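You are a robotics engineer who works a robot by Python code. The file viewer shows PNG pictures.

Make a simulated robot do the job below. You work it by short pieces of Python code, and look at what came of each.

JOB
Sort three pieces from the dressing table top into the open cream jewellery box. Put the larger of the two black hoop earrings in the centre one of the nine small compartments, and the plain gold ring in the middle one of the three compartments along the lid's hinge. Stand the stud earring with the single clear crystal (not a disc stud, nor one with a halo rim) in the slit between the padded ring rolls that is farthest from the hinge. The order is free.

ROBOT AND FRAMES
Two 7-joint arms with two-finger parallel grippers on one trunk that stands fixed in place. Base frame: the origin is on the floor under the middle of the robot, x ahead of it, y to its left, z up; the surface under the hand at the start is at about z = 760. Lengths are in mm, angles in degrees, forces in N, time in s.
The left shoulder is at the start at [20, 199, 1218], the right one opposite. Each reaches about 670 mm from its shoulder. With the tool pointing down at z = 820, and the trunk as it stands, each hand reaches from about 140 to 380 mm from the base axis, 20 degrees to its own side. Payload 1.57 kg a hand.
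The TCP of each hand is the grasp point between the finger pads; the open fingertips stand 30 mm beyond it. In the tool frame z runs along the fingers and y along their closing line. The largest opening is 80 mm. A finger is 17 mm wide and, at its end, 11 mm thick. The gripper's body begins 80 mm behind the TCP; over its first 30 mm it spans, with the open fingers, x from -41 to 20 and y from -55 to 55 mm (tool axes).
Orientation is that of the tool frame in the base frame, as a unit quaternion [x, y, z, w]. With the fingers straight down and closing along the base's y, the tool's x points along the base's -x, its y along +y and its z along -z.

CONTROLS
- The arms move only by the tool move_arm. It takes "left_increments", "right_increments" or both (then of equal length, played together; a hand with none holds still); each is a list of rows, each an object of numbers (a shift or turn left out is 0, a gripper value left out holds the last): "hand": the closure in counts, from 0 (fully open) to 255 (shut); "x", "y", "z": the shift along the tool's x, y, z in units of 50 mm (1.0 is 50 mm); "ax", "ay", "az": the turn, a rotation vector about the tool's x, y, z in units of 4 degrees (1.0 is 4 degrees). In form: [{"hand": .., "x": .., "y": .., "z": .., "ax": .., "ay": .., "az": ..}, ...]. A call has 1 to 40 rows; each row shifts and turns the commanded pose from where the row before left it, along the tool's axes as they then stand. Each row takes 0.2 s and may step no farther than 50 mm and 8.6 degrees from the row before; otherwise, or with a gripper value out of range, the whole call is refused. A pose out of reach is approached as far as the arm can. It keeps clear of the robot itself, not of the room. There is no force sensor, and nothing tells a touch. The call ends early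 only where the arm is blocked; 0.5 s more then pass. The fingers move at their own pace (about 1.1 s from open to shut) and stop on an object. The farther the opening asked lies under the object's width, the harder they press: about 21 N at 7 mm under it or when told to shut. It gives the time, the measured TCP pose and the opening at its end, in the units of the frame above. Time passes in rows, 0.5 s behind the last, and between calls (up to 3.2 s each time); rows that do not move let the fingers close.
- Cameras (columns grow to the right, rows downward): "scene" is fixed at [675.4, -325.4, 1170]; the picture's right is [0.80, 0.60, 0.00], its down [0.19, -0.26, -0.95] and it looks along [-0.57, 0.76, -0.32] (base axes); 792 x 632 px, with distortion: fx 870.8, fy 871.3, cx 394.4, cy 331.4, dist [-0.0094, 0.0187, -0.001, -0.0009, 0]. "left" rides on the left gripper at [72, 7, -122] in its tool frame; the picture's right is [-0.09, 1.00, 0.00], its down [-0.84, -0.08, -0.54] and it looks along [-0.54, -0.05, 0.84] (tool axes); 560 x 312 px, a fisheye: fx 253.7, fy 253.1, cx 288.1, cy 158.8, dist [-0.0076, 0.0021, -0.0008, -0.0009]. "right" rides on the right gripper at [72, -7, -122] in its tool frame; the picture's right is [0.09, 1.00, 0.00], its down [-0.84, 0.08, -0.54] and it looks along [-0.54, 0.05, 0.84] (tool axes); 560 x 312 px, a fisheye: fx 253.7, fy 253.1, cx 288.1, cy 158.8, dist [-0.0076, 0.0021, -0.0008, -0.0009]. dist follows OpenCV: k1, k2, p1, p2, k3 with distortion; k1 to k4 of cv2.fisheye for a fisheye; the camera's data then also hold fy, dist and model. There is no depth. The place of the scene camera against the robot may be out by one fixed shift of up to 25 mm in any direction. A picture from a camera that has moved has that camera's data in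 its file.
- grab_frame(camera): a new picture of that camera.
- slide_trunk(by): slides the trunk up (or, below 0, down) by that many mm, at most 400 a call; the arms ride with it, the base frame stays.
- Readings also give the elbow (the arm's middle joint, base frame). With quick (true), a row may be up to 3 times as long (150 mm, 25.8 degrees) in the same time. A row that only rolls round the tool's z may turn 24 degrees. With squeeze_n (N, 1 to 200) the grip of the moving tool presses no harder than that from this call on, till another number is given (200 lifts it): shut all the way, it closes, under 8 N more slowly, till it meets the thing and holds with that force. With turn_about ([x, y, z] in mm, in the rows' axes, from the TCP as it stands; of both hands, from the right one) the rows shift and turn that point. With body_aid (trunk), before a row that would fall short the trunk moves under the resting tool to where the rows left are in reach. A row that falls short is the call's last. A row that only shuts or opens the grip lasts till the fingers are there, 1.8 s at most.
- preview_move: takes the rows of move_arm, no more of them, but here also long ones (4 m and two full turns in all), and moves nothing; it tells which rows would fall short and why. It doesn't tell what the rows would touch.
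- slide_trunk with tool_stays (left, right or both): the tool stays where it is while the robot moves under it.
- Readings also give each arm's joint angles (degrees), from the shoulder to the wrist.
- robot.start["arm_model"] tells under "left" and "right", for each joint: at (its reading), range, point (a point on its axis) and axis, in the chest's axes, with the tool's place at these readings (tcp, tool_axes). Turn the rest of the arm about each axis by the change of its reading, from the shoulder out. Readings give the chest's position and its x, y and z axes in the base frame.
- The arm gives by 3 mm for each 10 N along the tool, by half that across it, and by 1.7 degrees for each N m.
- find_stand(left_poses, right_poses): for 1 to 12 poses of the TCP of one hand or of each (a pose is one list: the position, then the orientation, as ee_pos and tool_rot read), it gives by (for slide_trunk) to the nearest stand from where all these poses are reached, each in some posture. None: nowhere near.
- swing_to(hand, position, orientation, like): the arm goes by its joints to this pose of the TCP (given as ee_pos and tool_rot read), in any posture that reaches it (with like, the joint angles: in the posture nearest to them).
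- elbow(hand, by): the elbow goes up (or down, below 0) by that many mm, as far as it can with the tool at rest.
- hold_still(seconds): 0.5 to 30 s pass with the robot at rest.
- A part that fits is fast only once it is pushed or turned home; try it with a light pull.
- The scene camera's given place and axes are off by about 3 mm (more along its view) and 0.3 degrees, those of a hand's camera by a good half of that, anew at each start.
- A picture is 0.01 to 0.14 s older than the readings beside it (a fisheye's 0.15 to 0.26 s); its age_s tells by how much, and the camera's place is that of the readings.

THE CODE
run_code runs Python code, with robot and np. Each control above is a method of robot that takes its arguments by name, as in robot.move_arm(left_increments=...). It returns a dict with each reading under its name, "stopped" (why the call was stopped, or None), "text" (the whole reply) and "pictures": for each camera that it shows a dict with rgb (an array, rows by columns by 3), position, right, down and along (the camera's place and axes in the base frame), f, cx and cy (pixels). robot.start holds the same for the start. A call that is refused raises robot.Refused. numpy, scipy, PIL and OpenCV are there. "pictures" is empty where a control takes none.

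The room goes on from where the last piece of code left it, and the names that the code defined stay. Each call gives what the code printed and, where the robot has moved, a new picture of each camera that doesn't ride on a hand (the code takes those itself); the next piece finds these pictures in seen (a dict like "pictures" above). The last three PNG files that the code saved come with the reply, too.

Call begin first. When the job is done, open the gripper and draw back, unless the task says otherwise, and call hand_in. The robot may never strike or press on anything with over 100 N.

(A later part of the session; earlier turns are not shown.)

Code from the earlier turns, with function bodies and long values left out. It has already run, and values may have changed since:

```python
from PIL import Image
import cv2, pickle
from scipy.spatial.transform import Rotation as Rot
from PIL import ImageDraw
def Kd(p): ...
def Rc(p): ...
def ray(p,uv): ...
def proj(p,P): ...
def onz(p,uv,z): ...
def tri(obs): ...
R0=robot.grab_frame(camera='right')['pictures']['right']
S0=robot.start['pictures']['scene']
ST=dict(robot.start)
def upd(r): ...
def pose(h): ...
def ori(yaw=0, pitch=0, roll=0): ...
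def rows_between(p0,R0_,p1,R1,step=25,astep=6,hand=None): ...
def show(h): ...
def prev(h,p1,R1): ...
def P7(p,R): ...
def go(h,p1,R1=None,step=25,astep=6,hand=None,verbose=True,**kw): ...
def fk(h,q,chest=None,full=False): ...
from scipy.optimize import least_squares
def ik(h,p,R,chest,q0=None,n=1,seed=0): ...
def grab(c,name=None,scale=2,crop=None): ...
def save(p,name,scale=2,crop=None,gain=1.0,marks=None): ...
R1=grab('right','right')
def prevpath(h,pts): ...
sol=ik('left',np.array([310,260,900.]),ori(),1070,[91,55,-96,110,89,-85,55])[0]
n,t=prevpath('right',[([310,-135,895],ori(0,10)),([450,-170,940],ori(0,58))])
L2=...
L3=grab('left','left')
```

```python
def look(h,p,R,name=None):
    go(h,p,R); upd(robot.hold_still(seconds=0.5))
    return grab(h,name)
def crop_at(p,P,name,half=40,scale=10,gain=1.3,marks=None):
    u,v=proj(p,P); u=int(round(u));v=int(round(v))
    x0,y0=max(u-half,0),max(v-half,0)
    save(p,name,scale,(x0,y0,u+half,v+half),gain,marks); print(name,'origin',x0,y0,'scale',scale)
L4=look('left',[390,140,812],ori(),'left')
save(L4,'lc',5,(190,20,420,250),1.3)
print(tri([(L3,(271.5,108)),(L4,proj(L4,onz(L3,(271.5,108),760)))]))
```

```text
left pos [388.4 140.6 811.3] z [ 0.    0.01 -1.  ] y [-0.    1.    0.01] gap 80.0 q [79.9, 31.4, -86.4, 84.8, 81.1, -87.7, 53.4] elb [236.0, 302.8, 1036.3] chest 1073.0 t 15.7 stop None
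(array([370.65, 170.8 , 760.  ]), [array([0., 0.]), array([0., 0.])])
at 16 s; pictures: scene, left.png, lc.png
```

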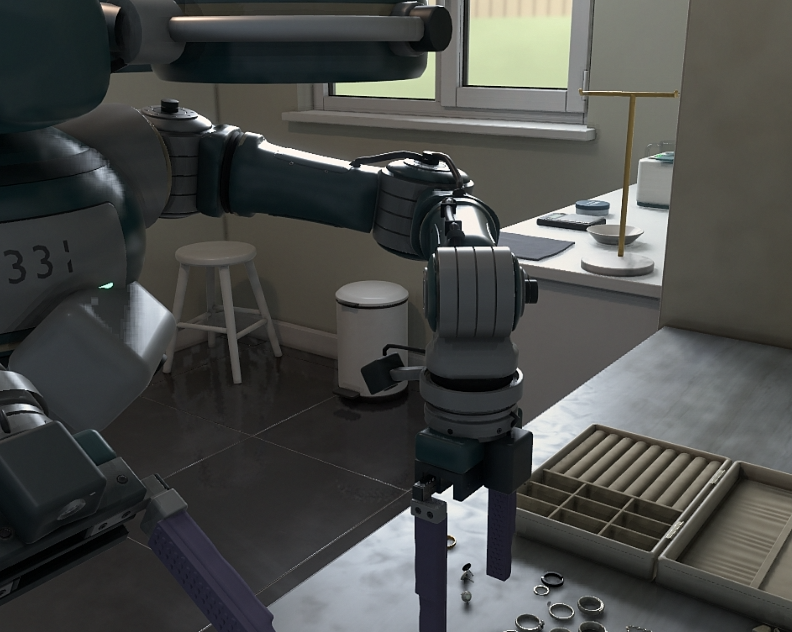

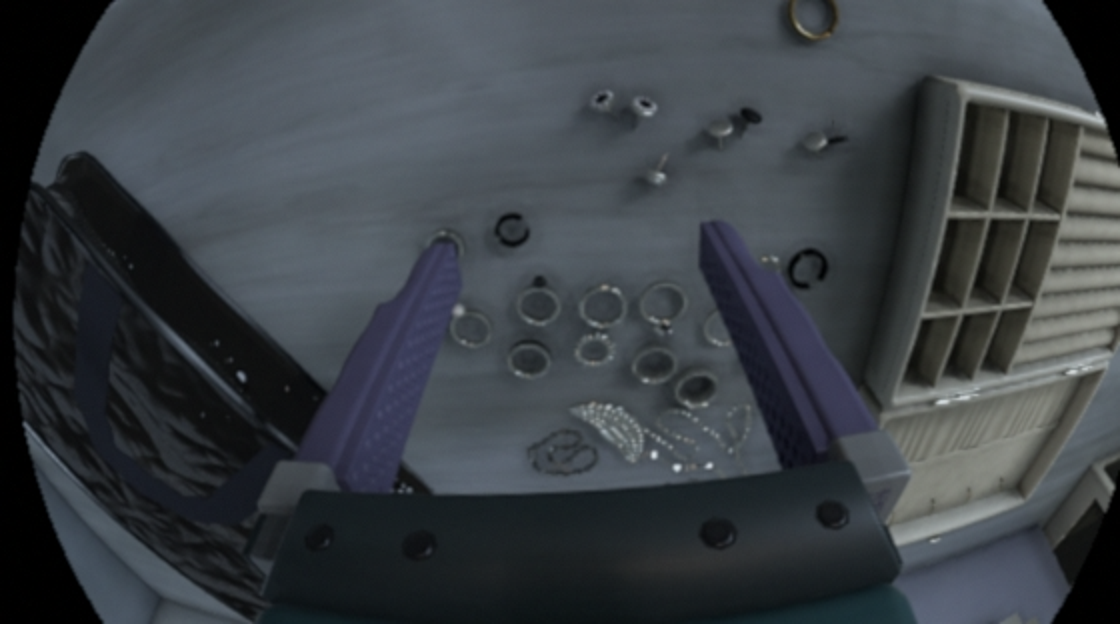

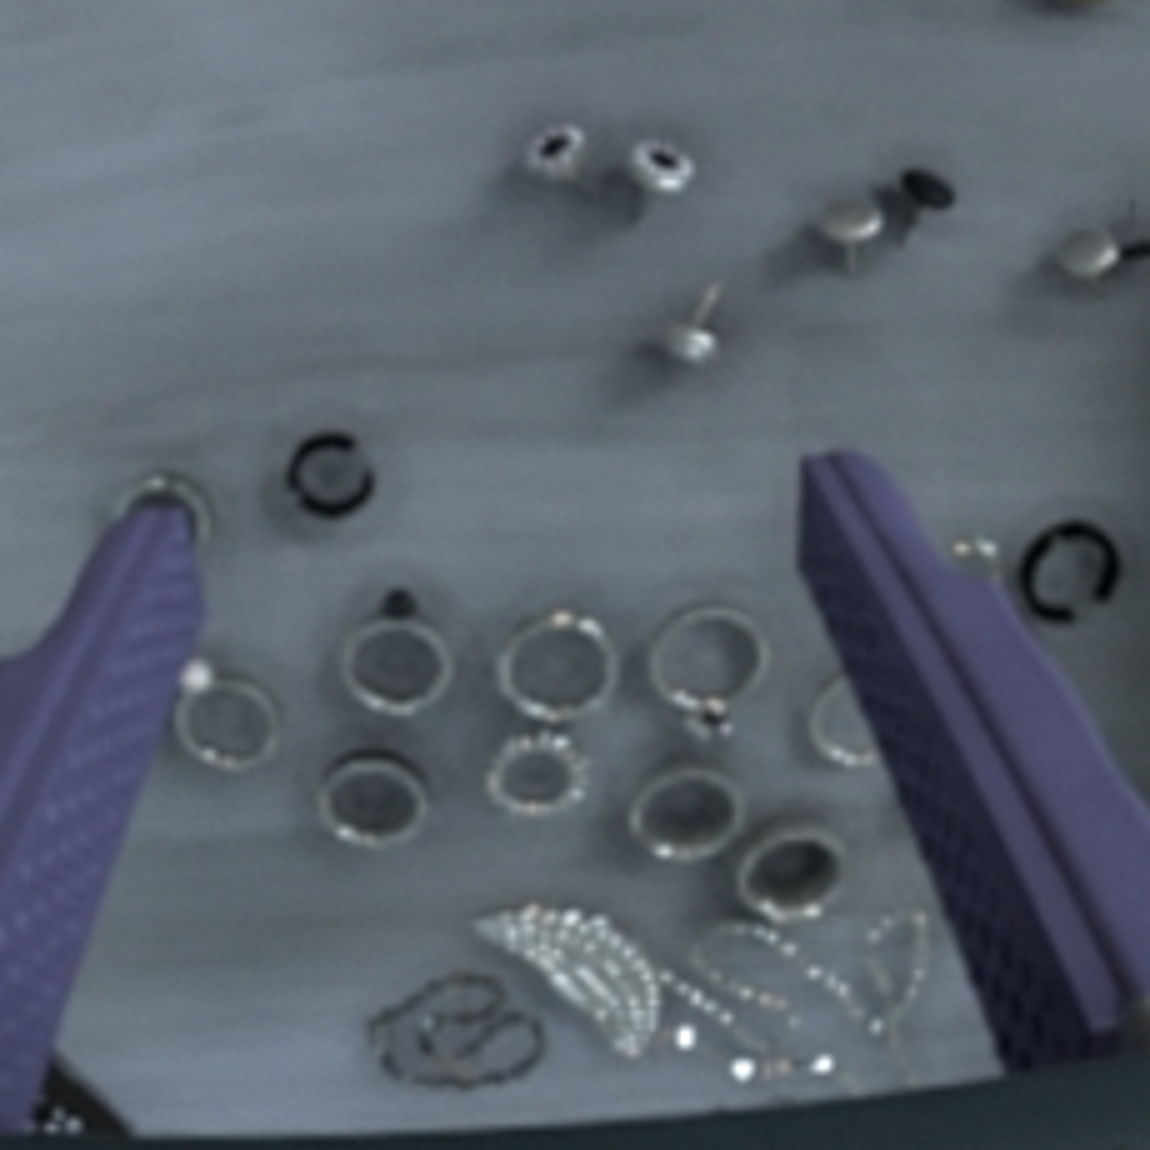

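```python
def ortho(p,c,half,z,res=0.1,gain=1.3,grid=5,name=None,marks=None):
    # image: down=+x, right=+y
    hx,hy=(half,half) if np.isscalar(half) else half
    xs=np.arange(c[0]-hx,c[0]+hx,res);ys=np.arange(c[1]-hy,c[1]+hy,res)
    X,Y=np.meshgrid(xs,ys,indexing='ij')
    uv=proj(p,np.c_[X.ravel(),Y.ravel(),np.full(X.size,z)]).astype(np.float32).reshape(X.shape+(2,))
    im=cv2.remap(p['rgb'],uv[...,0],uv[...,1],cv2.INTER_CUBIC)
    im=np.clip(im*gain,0,255).astype(np.uint8)
    I=Image.fromarray(im)
    if grid:
        d=ImageDraw.Draw(I)
        gx=np.arange(np.ceil(xs[0]/grid)*grid,xs[-1],grid);gy=np.arange(np.ceil(ys[0]/grid)*grid,ys[-1],grid)
        for x in gx:
            b=(x-xs[0])/res; d.text((1,b-5),'%d'%x,fill=(255,255,0))
            for y in gy:
                a=(y-ys[0])/res; d.line([a-2,b,a+2,b],fill=(255,255,0));d.line([a,b-2,a,b+2],fill=(255,255,0))
        for y in gy: d.text(((y-ys[0])/res-8,1),'%d'%y,fill=(255,255,0))
        if marks is not None:
            for m in marks:
                a=(m[1]-ys[0])/res;b=(m[0]-xs[0])/res; d.ellipse([a-2,b-2,a+2,b+2],fill=(255,0,0))
    if name: I.save(name+'.png')
    return I
def tile(Is,name,cols=None):
    cols=cols or len(Is); w=max(i.width for i in Is);h=max(i.height for i in Is); rows=(len(Is)+cols-1)//cols
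    T=Image.new('RGB',(w*cols,h*rows))
    for k,i in enumerate(Is): T.paste(i,((k%cols)*w,(k//cols)*h))
    T.save(name+'.png')
L5=look('left',[410,230,812],ori(),'left')
L6=look('left',[320,225,812],ori(),'left2')
tile([ortho(p,(412,235),20,758) for p in (L4,L5,L2,L6)]+[ortho(p,(310,230),20,758) for p in (L3,L6,L2,L4)],'o',4)
```

```text
left pos [410.5 230.2 814.2] z [ 0. -0. -1.] y [ 0.  1. -0.] gap 79.9 q [79.5, 41.2, -84.0, 76.6, 82.5, -87.1, 35.1] elb [214.0, 336.8, 1038.5] chest 1073.0 t 17.5 stop None
left pos [317.9 223.2 810.7] z [-0.  0. -1.] y [0. 1. 0.] gap 80.0 q [77.1, 57.0, -85.9, 111.0, 81.0, -86.6, 54.1] elb [169.9, 384.9, 1039.8] chest 1072.9 t 19.2 stop None
at 20 s; pictures: scene, left.png, left2.png, o.png
```

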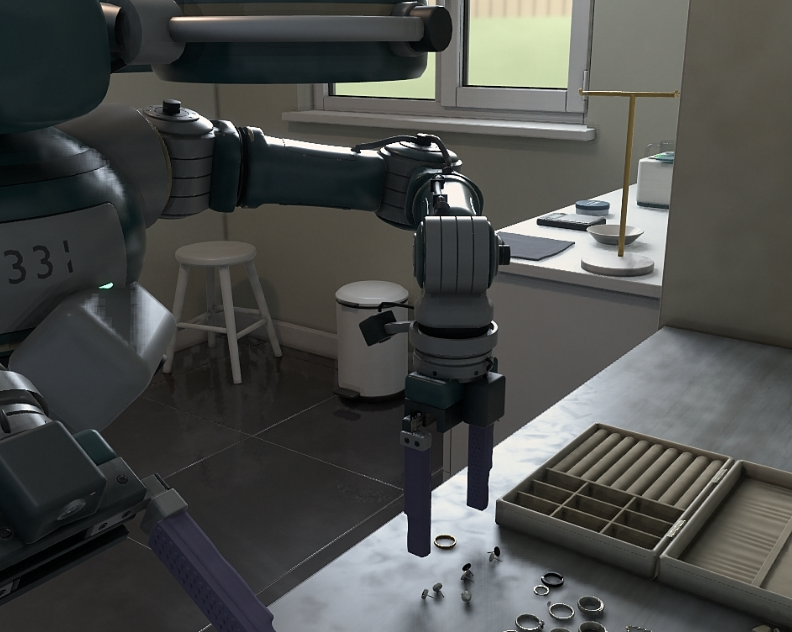

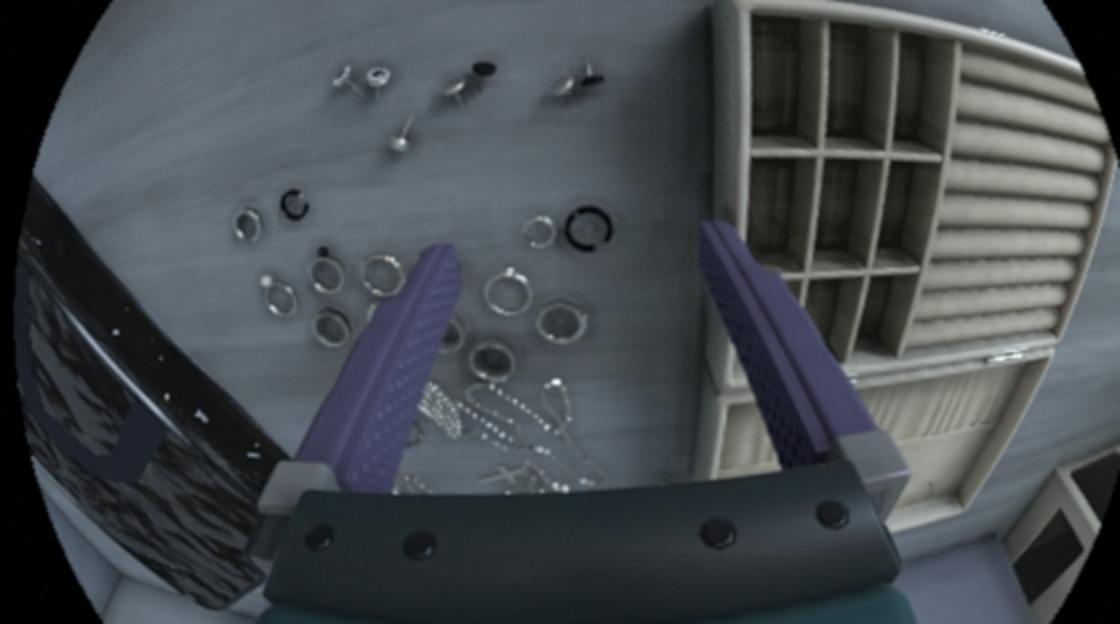

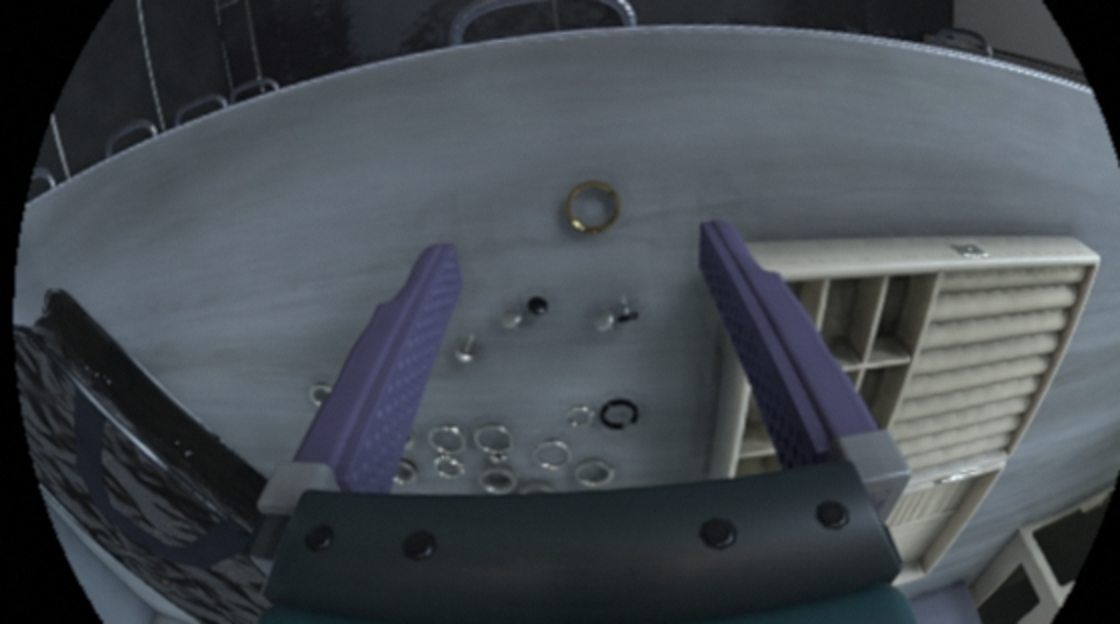

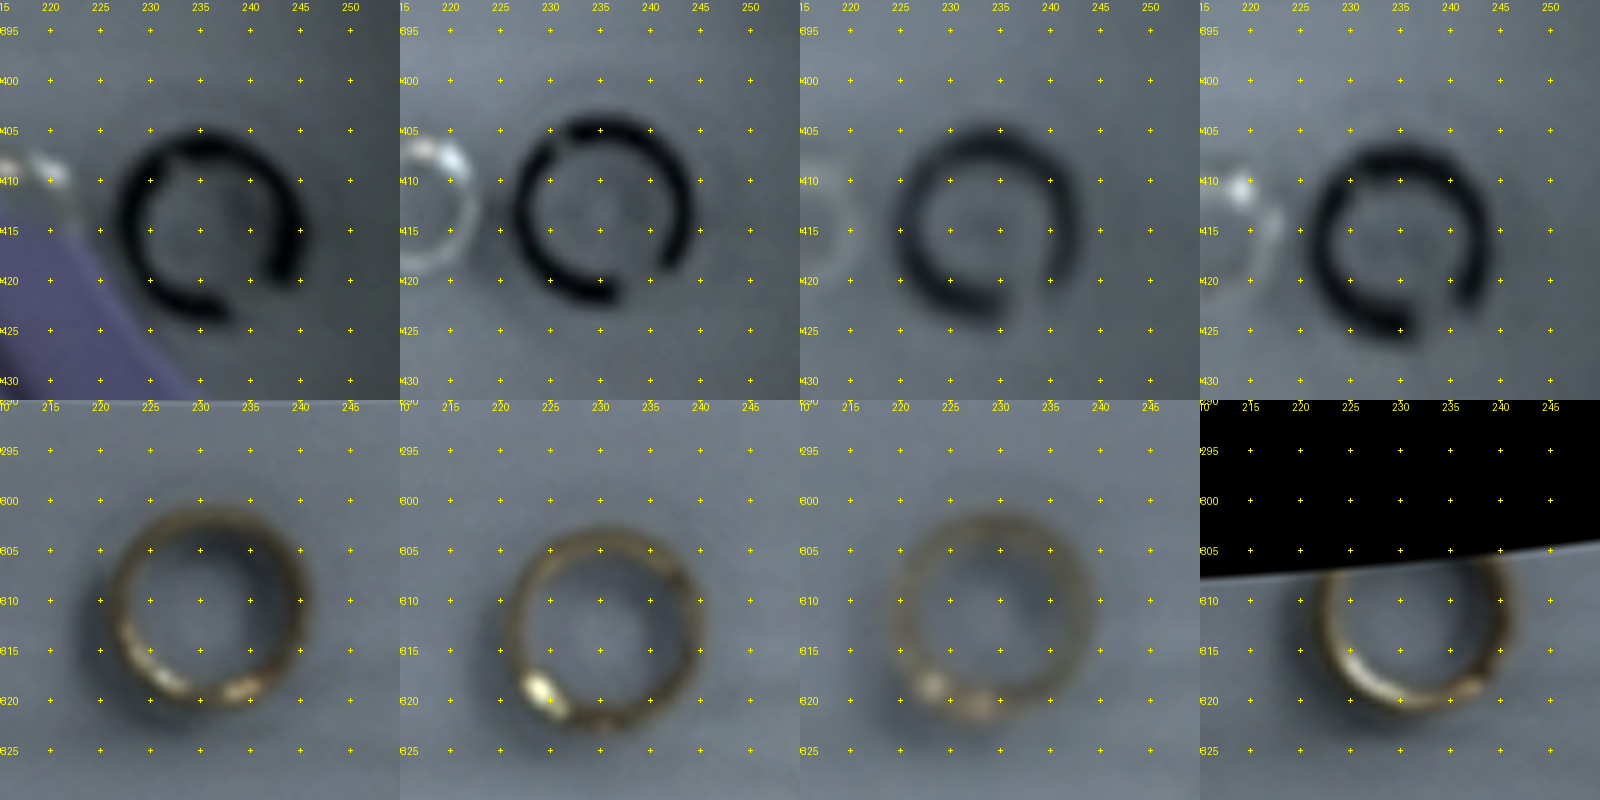

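```python
S1=dict(seen['scene'])
a=Image.fromarray(S0['rgb'][410:632,470:792]).resize((322*3,222*3),Image.BICUBIC)
b=Image.fromarray(S1['rgb'][410:632,470:792]).resize((322*3,222*3),Image.BICUBIC)
tile([a,b],'cmp',1)
def shift(A,B,box):
    x0,y0,x1,y1=box
    g=lambda p:cv2.cvtColor(p['rgb'],cv2.COLOR_RGB2GRAY).astype(np.float32)
    w=np.eye(2,3,dtype=np.float32)
    cv2.findTransformECC(g(A)[y0:y1,x0:x1],g(B)[y0:y1,x0:x1],w,cv2.MOTION_TRANSLATION)
    return w[:,2]
for bx in [(520,480,600,540),(580,420,660,480),(640,510,700,580),(700,450,760,500),(520,565,610,630)]: print(bx,shift(S0,S1,bx))
tile([ortho(p,(400,380),(110,130),783,res=0.33,grid=20) for p in (L2,L5)],'o',2)
```

```text
(520, 480, 600, 540) [ 2.32 -1.56]
(580, 420, 660, 480) [ 1.98 -0.71]
(640, 510, 700, 580) [ 1.85 -1.53]
(700, 450, 760, 500) [ 1.82 -0.75]
(520, 565, 610, 630) [ 0.07 -0.11]
at 20 s; pictures: cmp.png, o.png
```

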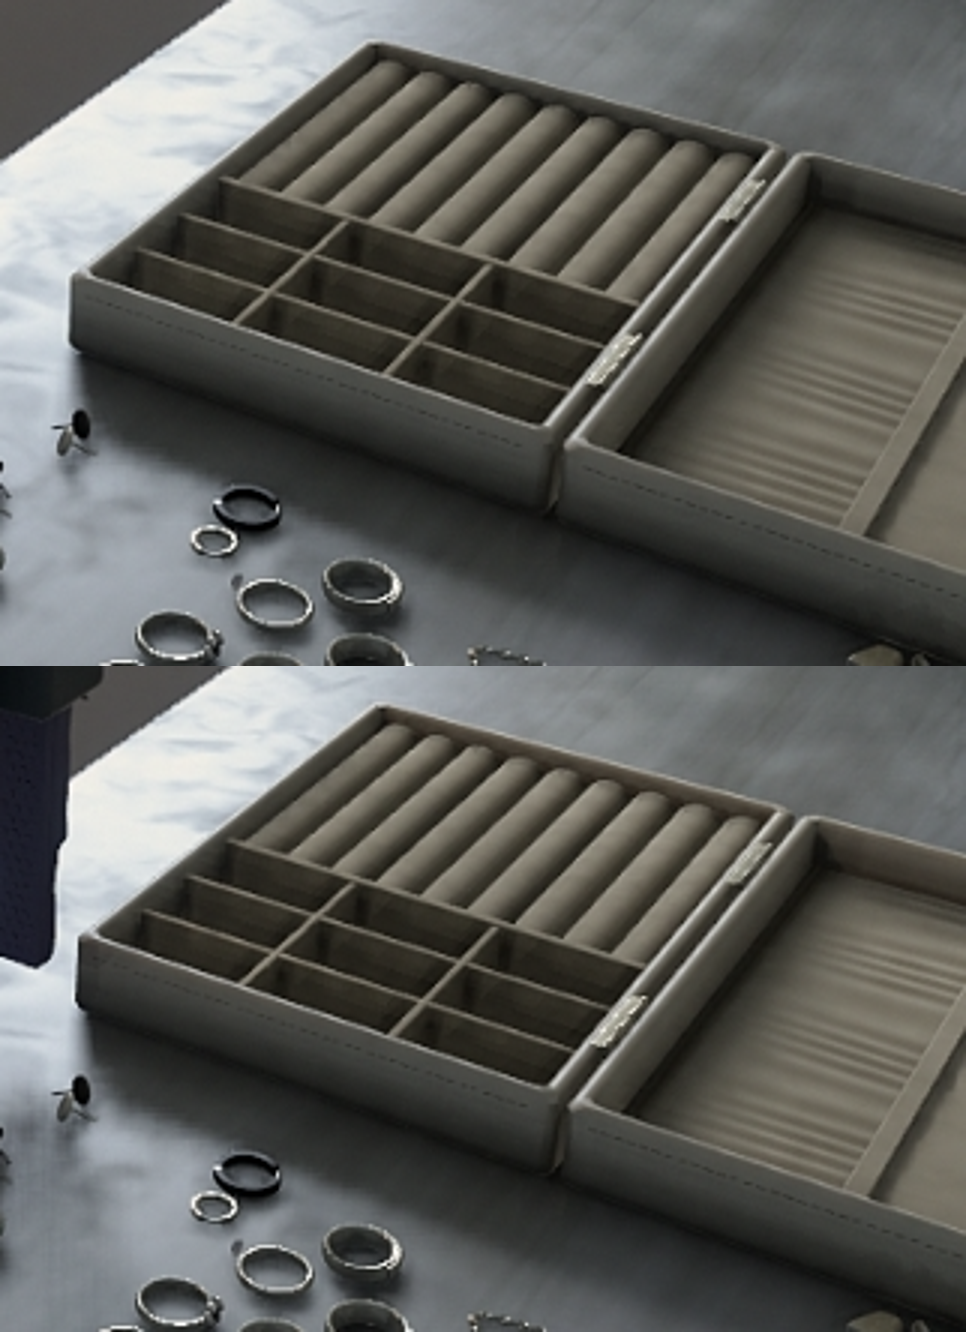

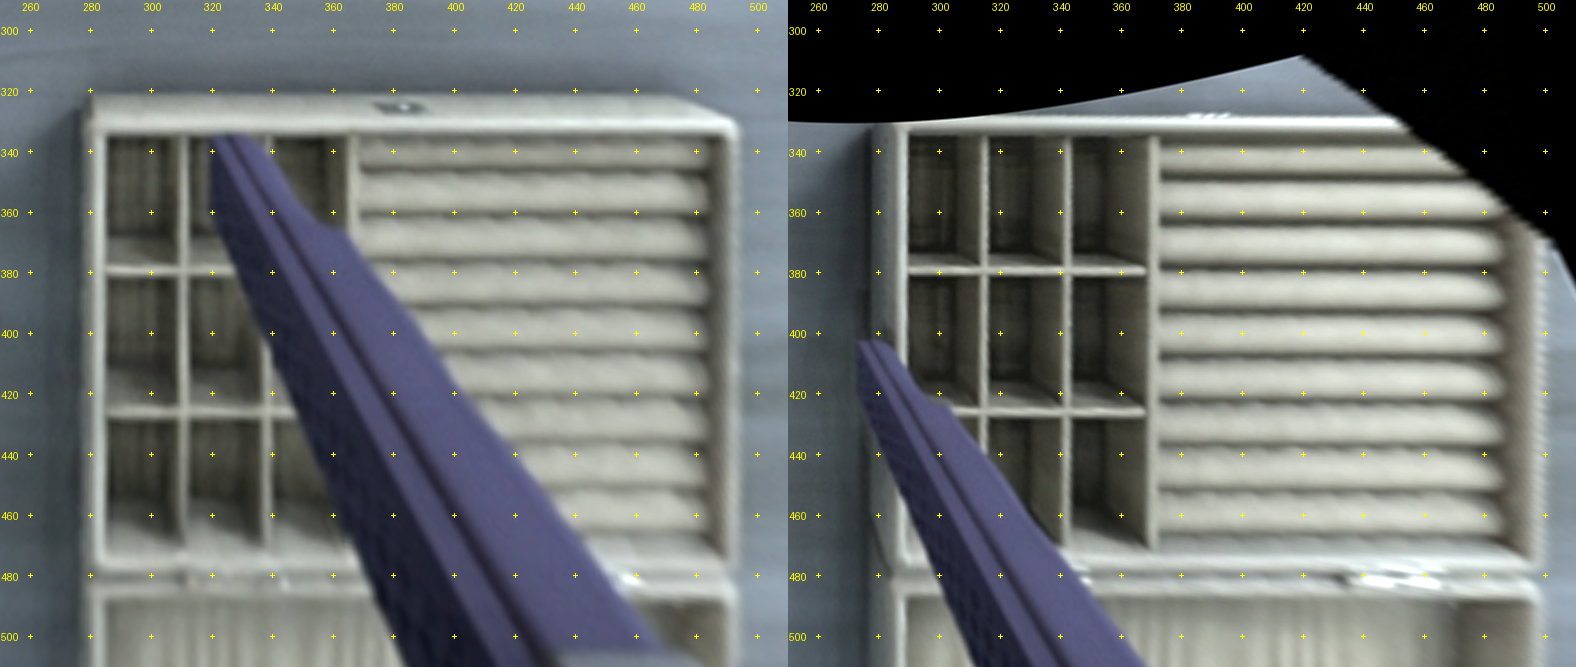

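```python
def grip(h,c,**kw):
    r=upd(robot.move_arm(**{h+'_increments':[{'hand':c}]},**kw)); upd(robot.hold_still(seconds=0.5)); print('count',c,'gap',ST[h+'_finger_gap']); return r
go('left',[300,200,830],ori())
FG={}
for c in (0,100,170,220,255):
    grip('left',c); FG[c]=grab('left'); FG[c]['gap']=ST['left_finger_gap']
def tool2base(p,X):
    t,R=p['tcp']; return t+R.apply(X)
def cropI(p,box,scale,gain=1.3,marks=None):
    x0,y0,x1,y1=[int(v) for v in box]
    im=np.clip(p['rgb'][y0:y1,x0:x1]*gain,0,255).astype(np.uint8)
    I=Image.fromarray(im).resize(((x1-x0)*scale,(y1-y0)*scale),Image.BICUBIC)
    d=ImageDraw.Draw(I)
    if marks is not None:
        for u,v in marks:
            a=(u-x0+.5)*scale-.5;b=(v-y0+.5)*scale-.5
            d.ellipse([a-2,b-2,a+2,b+2],fill=(255,0,0))
    for u in range((x0+9)//10*10,x1,10):
        a=(u-x0+.5)*scale-.5; d.line([a,0,a,5],fill=(255,255,0)); d.text((a-8,6),str(u),fill=(255,255,0))
    for v in range((y0+9)//10*10,y1,10):
        b=(v-y0+.5)*scale-.5; d.line([0,b,5,b],fill=(255,255,0)); d.text((7,b-5),str(v),fill=(255,255,0))
    return I
Is=[]
for c in (0,170,255):
    p=FG[c];g=p['gap']/2
    M=[proj(p,tool2base(p,[sx*8.5,sy*(g+t),30])) for sx in(1,-1) for sy in (1,-1) for t in (0,11)]
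    Is.append(cropI(p,(195,100,385,160),8,1.5,M))
tile(Is,'f',1)
t,R=FG[0]['tcp'];print(R.inv().apply(FG[0]['position']-t))
```

```text
left pos [301.1 200.7 829.2] z [ 0.  0. -1.] y [-0.  1. -0.] gap 80.0 q [78.7, 56.2, -84.4, 117.9, 82.7, -89.5, 61.5] elb [171.0, 381.9, 1041.4] chest 1072.9 t 20.6 stop None
count 0 gap 80.0
count 100 gap 49.0
count 170 gap 27.1
count 220 gap 11.1
count 255 gap 0.0
[  71.1     8.65 -123.12]
at 27 s; pictures: scene, f.png
```

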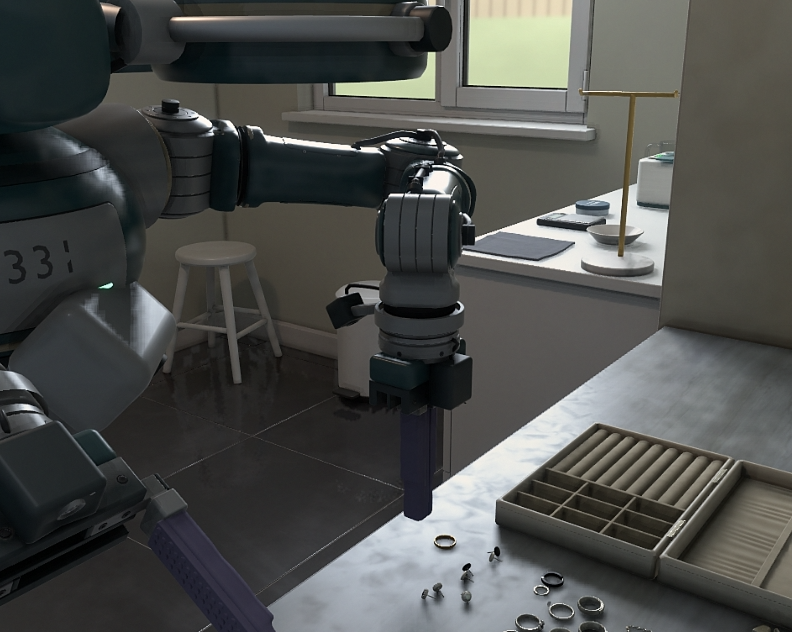

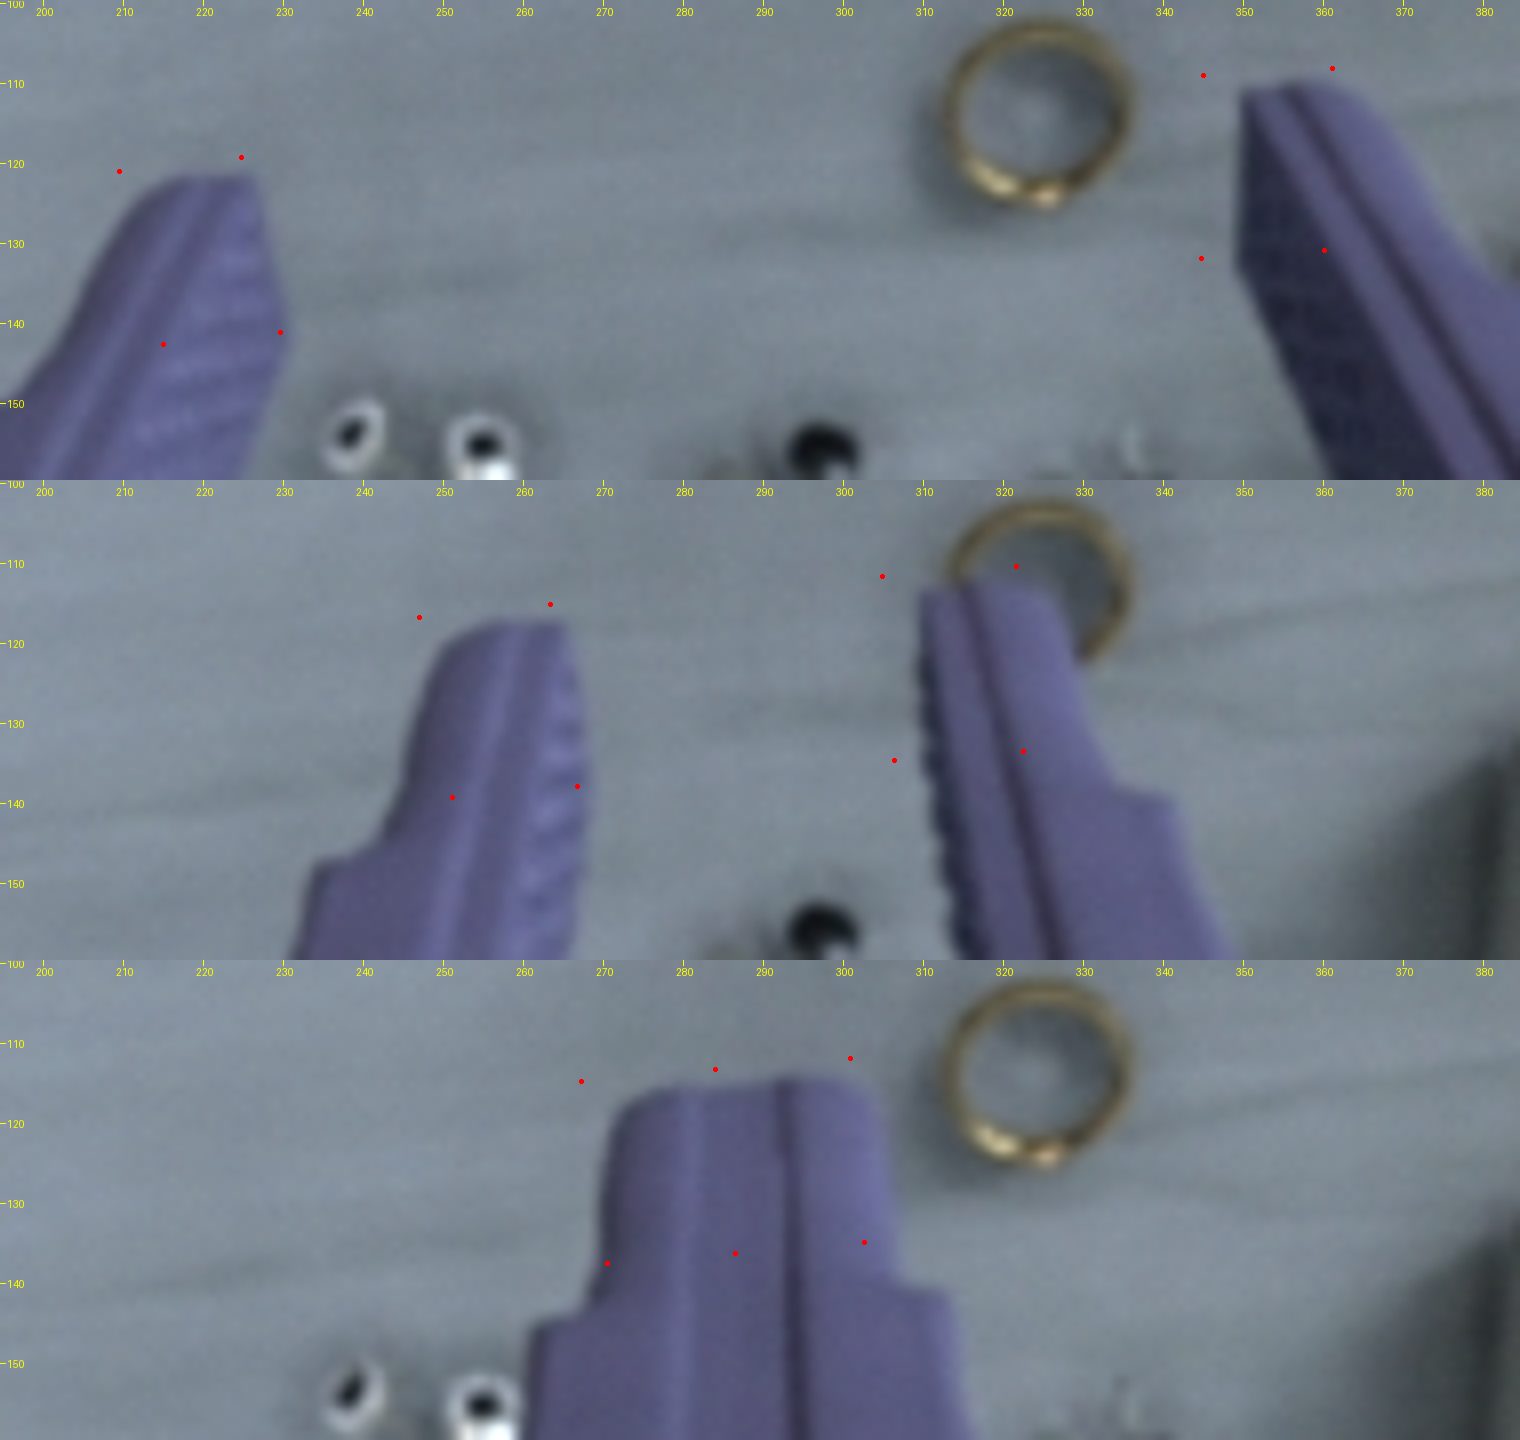

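```python
for p in (L2,L3,L4,L5,L6,FG[0],FG[255]):
    t,R=p['tcp'];print(R.inv().apply(p['position']-t), (R.inv().as_matrix()@Rc(p)).T.round(4).ravel().tolist())
V=[]
for P,R in [([370,250,840],ori(0)),([400,310,840],ori(0,10)),([390,280,840],ori(45)),([390,290,840],ori(90)),([370,260,840],ori(-45)),([370,250,840],ori(-90))]:
    t=prev('left',P,R)
    if 'every' not in t: print(P,t); continue
    V.append(look('left',P,R))
tile([Image.fromarray(p['rgb']) for p in V],'v',2)
```

```text
[  72.14    6.16 -121.87] [-0.0926, 0.9957, -0.0013, -0.8368, -0.0785, -0.5419, -0.5396, -0.0491, 0.8405]
[  73.09    6.65 -123.52] [-0.0927, 0.9957, -0.0005, -0.8351, -0.078, -0.5446, -0.5423, -0.0501, 0.8387]
[  70.66    6.89 -122.8 ] [-0.0924, 0.9957, 0.0005, -0.8364, -0.0774, -0.5426, -0.5402, -0.0506, 0.84]
[  73.01    7.66 -122.41] [-0.0918, 0.9958, -0.001, -0.8357, -0.0776, -0.5437, -0.5414, -0.0491, 0.8393]
[  70.15    6.8  -121.97] [-0.0915, 0.9958, -0.0037, -0.8359, -0.0788, -0.5432, -0.5412, -0.0466, 0.8396]
[  71.1     8.65 -123.12] [-0.0914, 0.9958, 0.0017, -0.8379, -0.0759, -0.5405, -0.5381, -0.0508, 0.8413]
[  71.1     8.65 -123.12] [-0.0913, 0.9958, 0.0017, -0.8379, -0.0759, -0.5405, -0.5381, -0.0508, 0.8413]
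left pos [369.9 250.3 841.6] z [-0. -0. -1.] y [-0.  1. -0.] gap 0.0 q [81.1, 52.9, -82.1, 93.2, 85.0, -91.1, 39.9] elb [183.5, 375.1, 1048.7] chest 1072.9 t 28.3 stop None
left pos [401.3 312.6 840.3] z [ 0.17  0.01 -0.98] y [-0.    1.    0.01] gap 0.0 q [79.0, 60.3, -80.3, 89.6, 79.4, -81.8, 29.2] elb [158.6, 393.2, 1050.7] chest 1072.9 t 29.7 stop None
left pos [390.1 278.9 841.2] z [ 0. -0. -1.] y [-0.71  0.71 -0.  ] gap 0.0 q [80.3, 51.7, -80.5, 83.4, 83.8, -90.8, 76.3] elb [185.4, 372.7, 1053.1] chest 1072.3 t 32.3 stop None
left pos [389.3 290.2 838.7] z [-0. -0. -1.] y [-1.  0.  0.] gap 0.0 q [79.7, 52.5, -79.8, 81.6, 83.7, -91.0, 118.6] elb [183.5, 375.6, 1045.8] chest 1072.6 t 34.9 stop None
left pos [370.9 259.5 841.2] z [-0.  0. -1.] y [0.7  0.71 0.  ] gap 0.0 q [79.9, 53.1, -81.9, 92.0, 83.8, -90.4, -6.5] elb [181.1, 373.4, 1055.2] chest 1076.9 t 40.4 stop None
left pos [371.  248.6 839.2] z [ 0.01 -0.   -1.  ] y [ 1.   -0.    0.01] gap 0.0 q [79.5, 52.3, -81.4, 93.2, 83.5, -90.3, -49.8] elb [186.1, 371.4, 1053.0] chest 1076.9 t 42.9 stop None
at 43 s; pictures: scene, v.png
```

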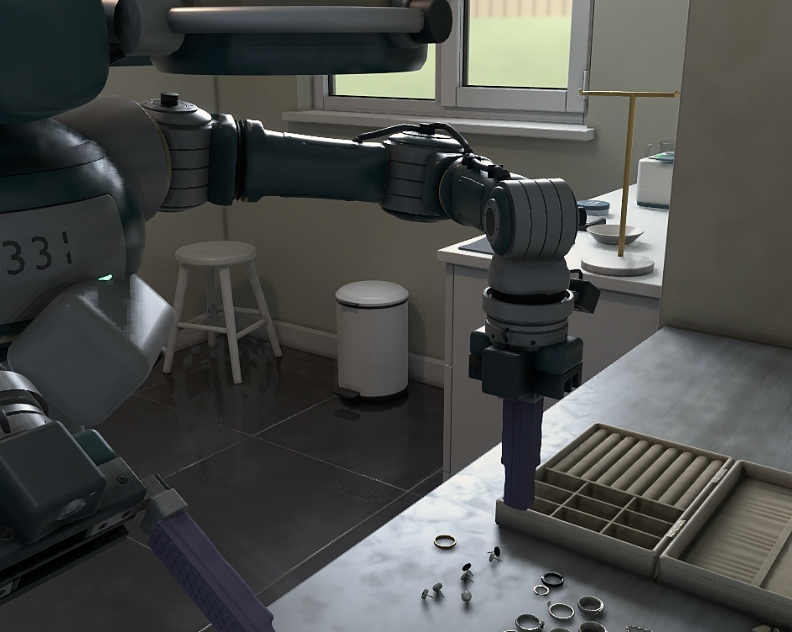

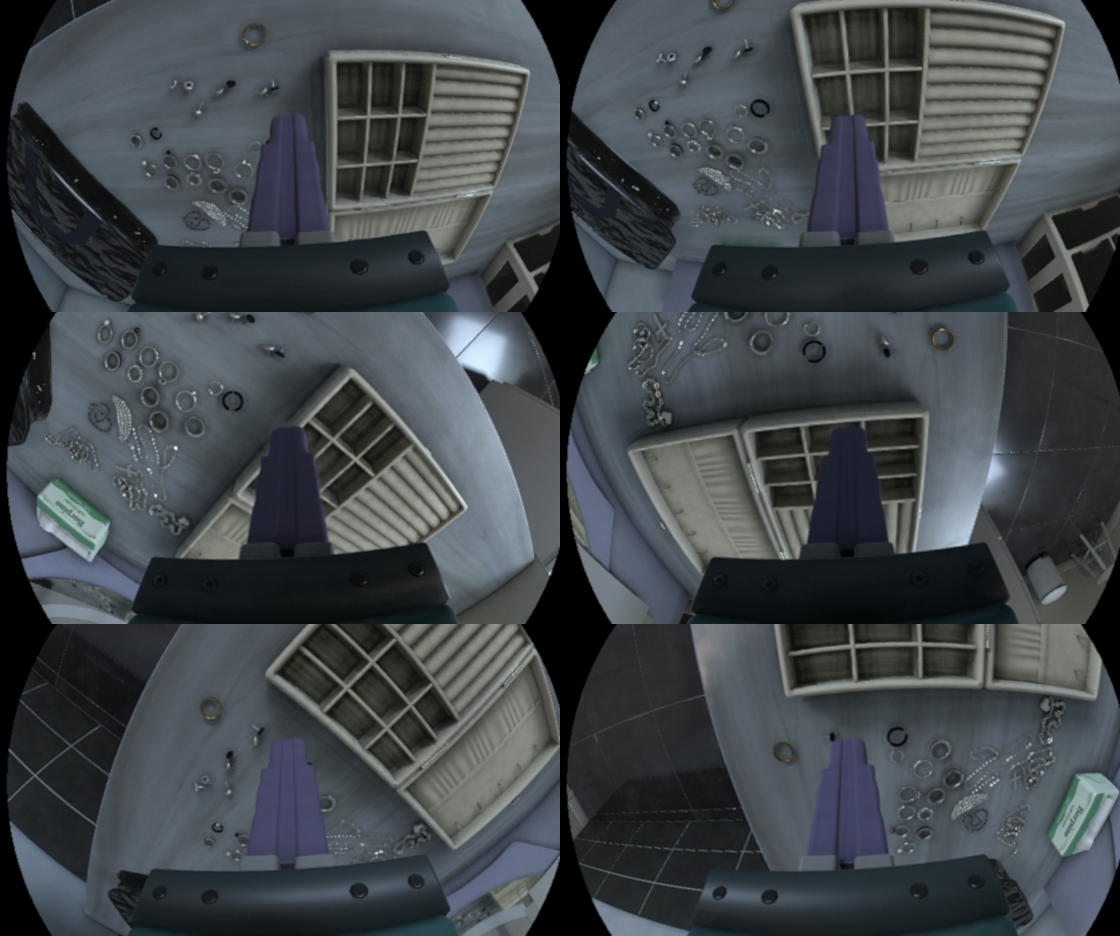

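```python
def patch(p,c,half,res=0.25):
    xs=np.arange(-half,half+res/2,res)
    X,Y=np.meshgrid(xs+c[0],xs+c[1],indexing='ij')
    uv=proj(p,np.c_[X.ravel(),Y.ravel(),np.full(X.size,c[2])]).astype(np.float32).reshape(X.shape+(2,))
    ok=(uv[...,0].min()>3)&(uv[...,0].max()<556)&(uv[...,1].min()>1)&(uv[...,1].max()<235)
    im=cv2.remap(p['rgb'],uv[...,0],uv[...,1],cv2.INTER_CUBIC).astype(np.float32)
    return im,ok
def purple(im):
    im=cv2.GaussianBlur(im,(0,0),2); return ((im[...,2]-im[...,1])>0.28*im[...,1]+3).mean()
def ringtmpl(rad,half,w=1.0,res=0.25):
    xs=np.arange(-half,half+res/2,res);X,Y=np.meshgrid(xs,xs,indexing='ij')
    return np.exp(-(np.hypot(X,Y)-rad)**2/(2*w*w)).astype(np.float32)
def crosstmpl(half,w=1.0,res=0.25):
    xs=np.arange(-half,half+res/2,res);X,Y=np.meshgrid(xs,xs,indexing='ij')
    return np.maximum(np.exp(-X**2/(2*w*w)),np.exp(-Y**2/(2*w*w))).astype(np.float32)
LM={'gold':[np.array([311,230.5,760.]),'gold',9.2],'hoop':[np.array([413,235,760.]),'dark',8.2],
    'hoop2':[onz(L4,(256,115),760),'dark',5.5],
    'c1':[np.array([379,315,783.]),'x',0],'c2':[np.array([379,342,783.]),'x',0],'c3':[np.array([426,315,783.]),'x',0],'c4':[np.array([426,342,783.]),'x',0]}
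def find(p,name,srch=4,X=None):
    X0,kind,rad=LM[name]; X=X0 if X is None else X
    half=rad+2.5 if kind!='x' else 7
    half=round(half*4)/4
    im,ok=patch(p,X,half+srch)
    if not ok: return None
    inner,_=patch(p,X,half)
    if purple(inner)>0.03: return None
    g=im.mean(2)
    if kind=='gold': f=(im[...,0]-im[...,2])/(g+10);T=ringtmpl(rad,half,1.2)
    elif kind=='dark': f=-g;T=ringtmpl(rad,half,1.0)
    else: f=g-cv2.GaussianBlur(g,(0,0),10);T=crosstmpl(half)
    m=cv2.matchTemplate(f.astype(np.float32),T,cv2.TM_CCOEFF_NORMED)
    i,j=np.unravel_index(m.argmax(),m.shape)
    if i in(0,m.shape[0]-1) or j in (0,m.shape[1]-1) or m.max()<0.5: return None
    di=0.5*(m[i-1,j]-m[i+1,j])/(m[i-1,j]-2*m[i,j]+m[i+1,j]);dj=0.5*(m[i,j-1]-m[i,j+1])/(m[i,j-1]-2*m[i,j]+m[i,j+1])
    Q=X+np.array([(i+di)*.25-srch,(j+dj)*.25-srch,0])
    return proj(p,Q),Q,float(m.max())
views=[L2,L3,L4,L5,L6,FG[0]]+V
OBS=[]
for k,p in enumerate(views):
    s=''
    for n in LM:
        if k<4 and n[0]=='c': continue
        f=find(p,n,5)
        if f: OBS.append((k,n,f[0])); s+=' %s %s %.2f'%(n,f[1][:2].round(1),f[2])
    print(k,s)
```

```text
0  gold [311.1 229.4] 0.90 hoop [413.3 234.1] 0.84
1  gold [310.5 230.6] 0.94
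2  hoop [413.8 234.8] 0.84 hoop2 [387.5 117.1] 0.81
3  hoop [412.3 235.2] 0.88 hoop2 [386.3 117.6] 0.76
4  gold [312.3 230.5] 0.93 hoop [414.5 235. ] 0.86 c2 [380.4 341.4] 0.88
5  gold [311.7 231.4] 0.92 hoop [414.2 236. ] 0.85 c2 [379.7 342.8] 0.88
6  gold [309.6 231.1] 0.93 hoop2 [386.  118.5] 0.80 c1 [378.4 315.7] 0.91 c2 [378.6 343.2] 0.90 c3 [425.2 315.5] 0.91 c4 [425.2 343. ] 0.89
7  hoop [413.3 234.5] 0.85 hoop2 [387.4 116.3] 0.52 c1 [379.5 315.4] 0.88 c2 [379.8 342.9] 0.90 c4 [426.5 342.7] 0.88
8  hoop [412.4 234.6] 0.88 c1 [379.  314.6] 0.91 c2 [379.2 342.2] 0.92
9  gold [309.2 230.9] 0.92 hoop [412.3 235.5] 0.83 c3 [426.3 314.3] 0.91
10  gold [311.2 230. ] 0.91 hoop2 [386.7 118.2] 0.60 c1 [380.  314.7] 0.90 c2 [380.2 342. ] 0.90 c3 [426.5 314.6] 0.90 c4 [426.7 341.9] 0.90
11  gold [310.4 229.5] 0.90 hoop [413.3 234.5] 0.86 c1 [380.4 315.2] 0.91 c3 [427.3 315. ] 0.90
at 43 s; pictures: none, as the robot has not moved
```

```python
C0=np.array([72,7,-122.])
Ms=[p['tcp'][1].inv().as_matrix()@Rc(p) for p in views]
M0=Rot.from_matrix(np.array(Ms)).mean().as_matrix()
print(np.mean([p['tcp'][1].inv().apply(p['position']-p['tcp'][0]) for p in views],0))
def camfrom(p,t,R,C,M):
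    q=dict(p); q['position']=t+R.apply(C); A=R.as_matrix()@M
    q['right'],q['down'],q['along']=A.T; return q
def meas(p):
    # mean of the tcp reading and the pose implied by camera data
    t,R=p['tcp']; R2=Rot.from_matrix(Rc(p)@M0.T); Rm=Rot.from_quat([R.as_quat(),R2.as_quat()]).mean()
    t2=np.array(p['position'])-R2.apply(CG)
    return (t+t2)/2,Rm
CG=np.mean([p['tcp'][1].inv().apply(p['position']-p['tcp'][0]) for p in views],0)
names=list(LM); base=[meas(p) for p in views]
# fingertip pad corners (pixels) at full opening; gap free
FT=[((226.3,121.5),(1,-1)),((230.7,142),(-1,-1)),((349.7,110.6),(1,1)),((348.8,132.5),(-1,1))]
def unpack(x):
    C=CG+x[:3];M=M0@Rot.from_rotvec(np.radians(x[3:6])).as_matrix()
    Xs={n:LM[n][0]+x[6+3*i:9+3*i] for i,n in enumerate(names)}
    o=6+3*len(names)
    ps=[(b[0]+x[o+6*k:o+6*k+3],Rot.from_rotvec(np.radians(x[o+6*k+3:o+6*k+6]))*b[1]) for k,b in enumerate(base)]
    return C,M,Xs,ps,o
def res(x):
    C,M,Xs,ps,o=unpack(x); cams=[camfrom(p,t,R,C,M) for p,(t,R) in zip(views,ps)]
    r=[(proj(cams[k],Xs[n])-uv)/0.25 for k,n,uv in OBS]
    r.append(x[:3]/1.5);r.append(x[3:6]/0.2)
    d=x[o:o+6*len(views)].reshape(-1,6); r.append((d[:,:3]/0.6).ravel());r.append((d[:,3:]/0.12).ravel())
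    zc=np.array([Xs[n][2] for n in names if n[0]=='c']); r.append((zc-zc.mean())/0.1)
    r.append([(Xs['hoop'][2]-Xs['gold'][2])/0.5,(Xs['hoop'][2]-Xs['hoop2'][2])/0.5])
    c=camfrom(views[0],np.zeros(3),Rot.identity(),C,M)
    for uv,(sx,sy) in FT: r.append((proj(c,[sx*x[-2],sy*x[-1],30])-np.array(uv))/0.5)
    r.append([(x[-2]-8.5)/0.5,(x[-1]-40)/1.0])
    return np.concatenate([np.ravel(a) for a in r])
x0=np.zeros(6+3*len(names)+6*len(views)+2);x0[-2:]=[8.5,40]
s=least_squares(res,x0,loss='soft_l1')
C,M,Xs,ps,o=unpack(s.x)
print('C',C,'drot',s.x[3:6],'finger',s.x[-2:],'rms',np.sqrt(np.mean(s.fun[:2*len(OBS)]**2))*.25)
cov=np.linalg.inv(s.jac.T@s.jac); sd=np.sqrt(np.diag(cov)); print(sd[:12])
for n in names: print(n,Xs[n])
print(s.x[o:-2].reshape(-1,6))
```

```text
[  71.89    6.87 -122.69]
C [  72.52    6.46 -122.37] drot [-0.05 -0.02 -0.06] finger [ 8.1  41.03] rms 0.06194401957201695
[0.53 0.43 0.78 0.13 0.12 0.12 0.37 0.3  0.87 0.41 0.29 0.89]
gold [310.06 229.91 761.05]
hoop [412.23 234.56 760.59]
hoop2 [386.28 117.3  760.53]
c1 [379.65 314.84 781.03]
c2 [379.85 342.54 781.04]
c3 [426.88 314.62 781.01]
c4 [426.94 342.38 781.03]
[[-0.39  0.45 -0.21  0.04  0.04 -0.  ]
 [-0.15  0.07  0.01  0.    0.01  0.  ]
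 [ 0.1   0.43  0.07  0.01 -0.    0.01]
 [ 0.18  0.19  0.06  0.01 -0.01 -0.02]
 [-0.45  0.14  0.12 -0.   -0.    0.08]
 [-0.28 -0.09 -0.31 -0.03  0.02  0.01]
 [ 0.19  0.14  0.09 -0.   -0.01 -0.01]
 [-0.03 -0.21 -0.18  0.04  0.   -0.06]
 [ 0.33 -0.2  -0.71 -0.01 -0.01  0.  ]
 [ 0.37 -0.15  0.15  0.   -0.05  0.06]
 [ 0.3  -0.36  0.5  -0.04 -0.02  0.  ]
 [-0.21 -0.36  0.25 -0.02  0.   -0.04]]
at 43 s; pictures: none, as the robot has not moved
```

```python
for n in names: LM[n][0]=Xs[n].copy()
CL,ML=C.copy(),M.copy()
def locate(p,use=None,verbose=True,prior=None):
    t0,R0_=meas(p)
    c=camfrom(p,t0,R0_,CL,ML); ob=[]
    for n in (use or LM):
        f=find(c,n,3.5)
        if f and f[2]>0.7: ob.append((n,f[0]))
    def rs(x):
        c=camfrom(p,t0+x[:3],Rot.from_rotvec(np.radians(x[3:]))*R0_,CL,ML)
        return np.concatenate([x[:3]/0.6,x[3:]/0.1]+[(proj(c,LM[n][0])-uv)/0.15 for n,uv in ob])
    x=least_squares(rs,np.zeros(6),loss='soft_l1').x
    t,R=t0+x[:3],Rot.from_rotvec(np.radians(x[3:]))*R0_
    c=camfrom(p,t,R,CL,ML); c['tcp']=(t,R); c['raw']=p
    if verbose: print('loc',t,'tip',t+R.apply([0,0,30]),'zax',R.apply([0,0,1]).round(3).tolist(),'corr',x[:3],[n for n,_ in ob])
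    return c
CMD={}
CMD['left']=locate(V[-1])['tcp']; CMD['right']=pose('right')
def mv(h,p1=None,R1=None,step=25,astep=6,hand=None,verbose=False,settle=0,**kw):
    p0,R0_=CMD[h]
    p1=p0 if p1 is None else np.array(p1,float)
    if R1 is None: R1=R0_
    rows=rows_between(p0,R0_,p1,R1,step,astep,hand)+[{'x':0.0}]*settle
    ok=True
    for i in range(0,len(rows),40):
        r=upd(robot.move_arm(**{h+'_increments':rows[i:i+40]},**kw))
        if r['stopped'] or 'short' in r['text']: print('!!',r['text']); ok=False; break
    CMD[h]=(p1,R1) if ok else pose(h)
    if verbose: show(h)
    if not ok: raise RuntimeError('move fell short')
    return r
def prv(h,*pts):
    p0,R0_=CMD[h];rows=[]
    for p1,R1_ in pts:
        rows+=rows_between(p0,R0_,np.array(p1,float),R1_,45,8);p0=np.array(p1,float);R0_=R1_
    return robot.preview_move(**{h+'_increments':rows})['text']
def snap(h='left',wait=0.5):
    if wait: upd(robot.hold_still(seconds=wait))
    return grab(h)
mv('left',[305,180,830],ori(0),verbose=True)
mv('left',[305,180,800],verbose=True)
c=locate(snap())
T=[]
for z in (796,794,792.5):
    mv('left',[305,180,z]); p=snap(); c=locate(p); sc=grab('scene'); T.append((z,c,sc)); print('   cmd',z,'read',ST['left_ee_pos'])
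save(p,'left')
```

```text
loc [370.78 248.35 840.  ] tip [370.88 248.32 810.  ] zax [0.003, -0.001, -1.0] corr [-0.25 -0.35  0.3 ] ['gold', 'hoop', 'c1', 'c3']
left pos [304.7 180.2 829.8] z [ 0. -0. -1.] y [-0.  1. -0.] gap 0.0 q [74.8, 51.1, -78.7, 116.7, 81.2, -93.5, 64.6] elb [186.5, 372.0, 1030.3] chest 1069.1 t 47.1 stop None
left pos [306.  179.9 798.2] z [ 0.   -0.01 -1.  ] y [ 0.    1.   -0.01] gap 0.0 q [70.7, 50.7, -80.9, 114.9, 76.5, -89.5, 63.4] elb [183.8, 369.8, 1013.5] chest 1069.1 t 48.0 stop None
loc [305.11 180.98 798.85] tip [305.13 180.86 768.85] zax [0.0, -0.004, -1.0] corr [-0.88  0.8   0.11] ['hoop', 'hoop2', 'c1', 'c2']
loc [305.13 181.42 795.84] tip [305.14 181.27 765.84] zax [0.0, -0.005, -1.0] corr [-0.56 -0.63 -0.11] ['hoop', 'hoop2', 'c1', 'c2']
   cmd 796 read [305.4, 182.2, 795.9]
loc [305.04 181.26 793.85] tip [305.03 181.11 763.85] zax [-0.0, -0.005, -1.0] corr [ 0.01  0.6  -0.16] ['hoop2', 'c1', 'c2']
   cmd 794 read [304.9, 180.2, 794.5]
loc [304.99 181.3  791.88] tip [304.99 181.14 761.88] zax [0.0, -0.005, -1.0] corr [-0.38  0.29 -0.11] ['hoop2', 'c1', 'c2']
   cmd 792.5 read [304.9, 181.1, 791.5]
at 51 s; pictures: scene, left.png
```

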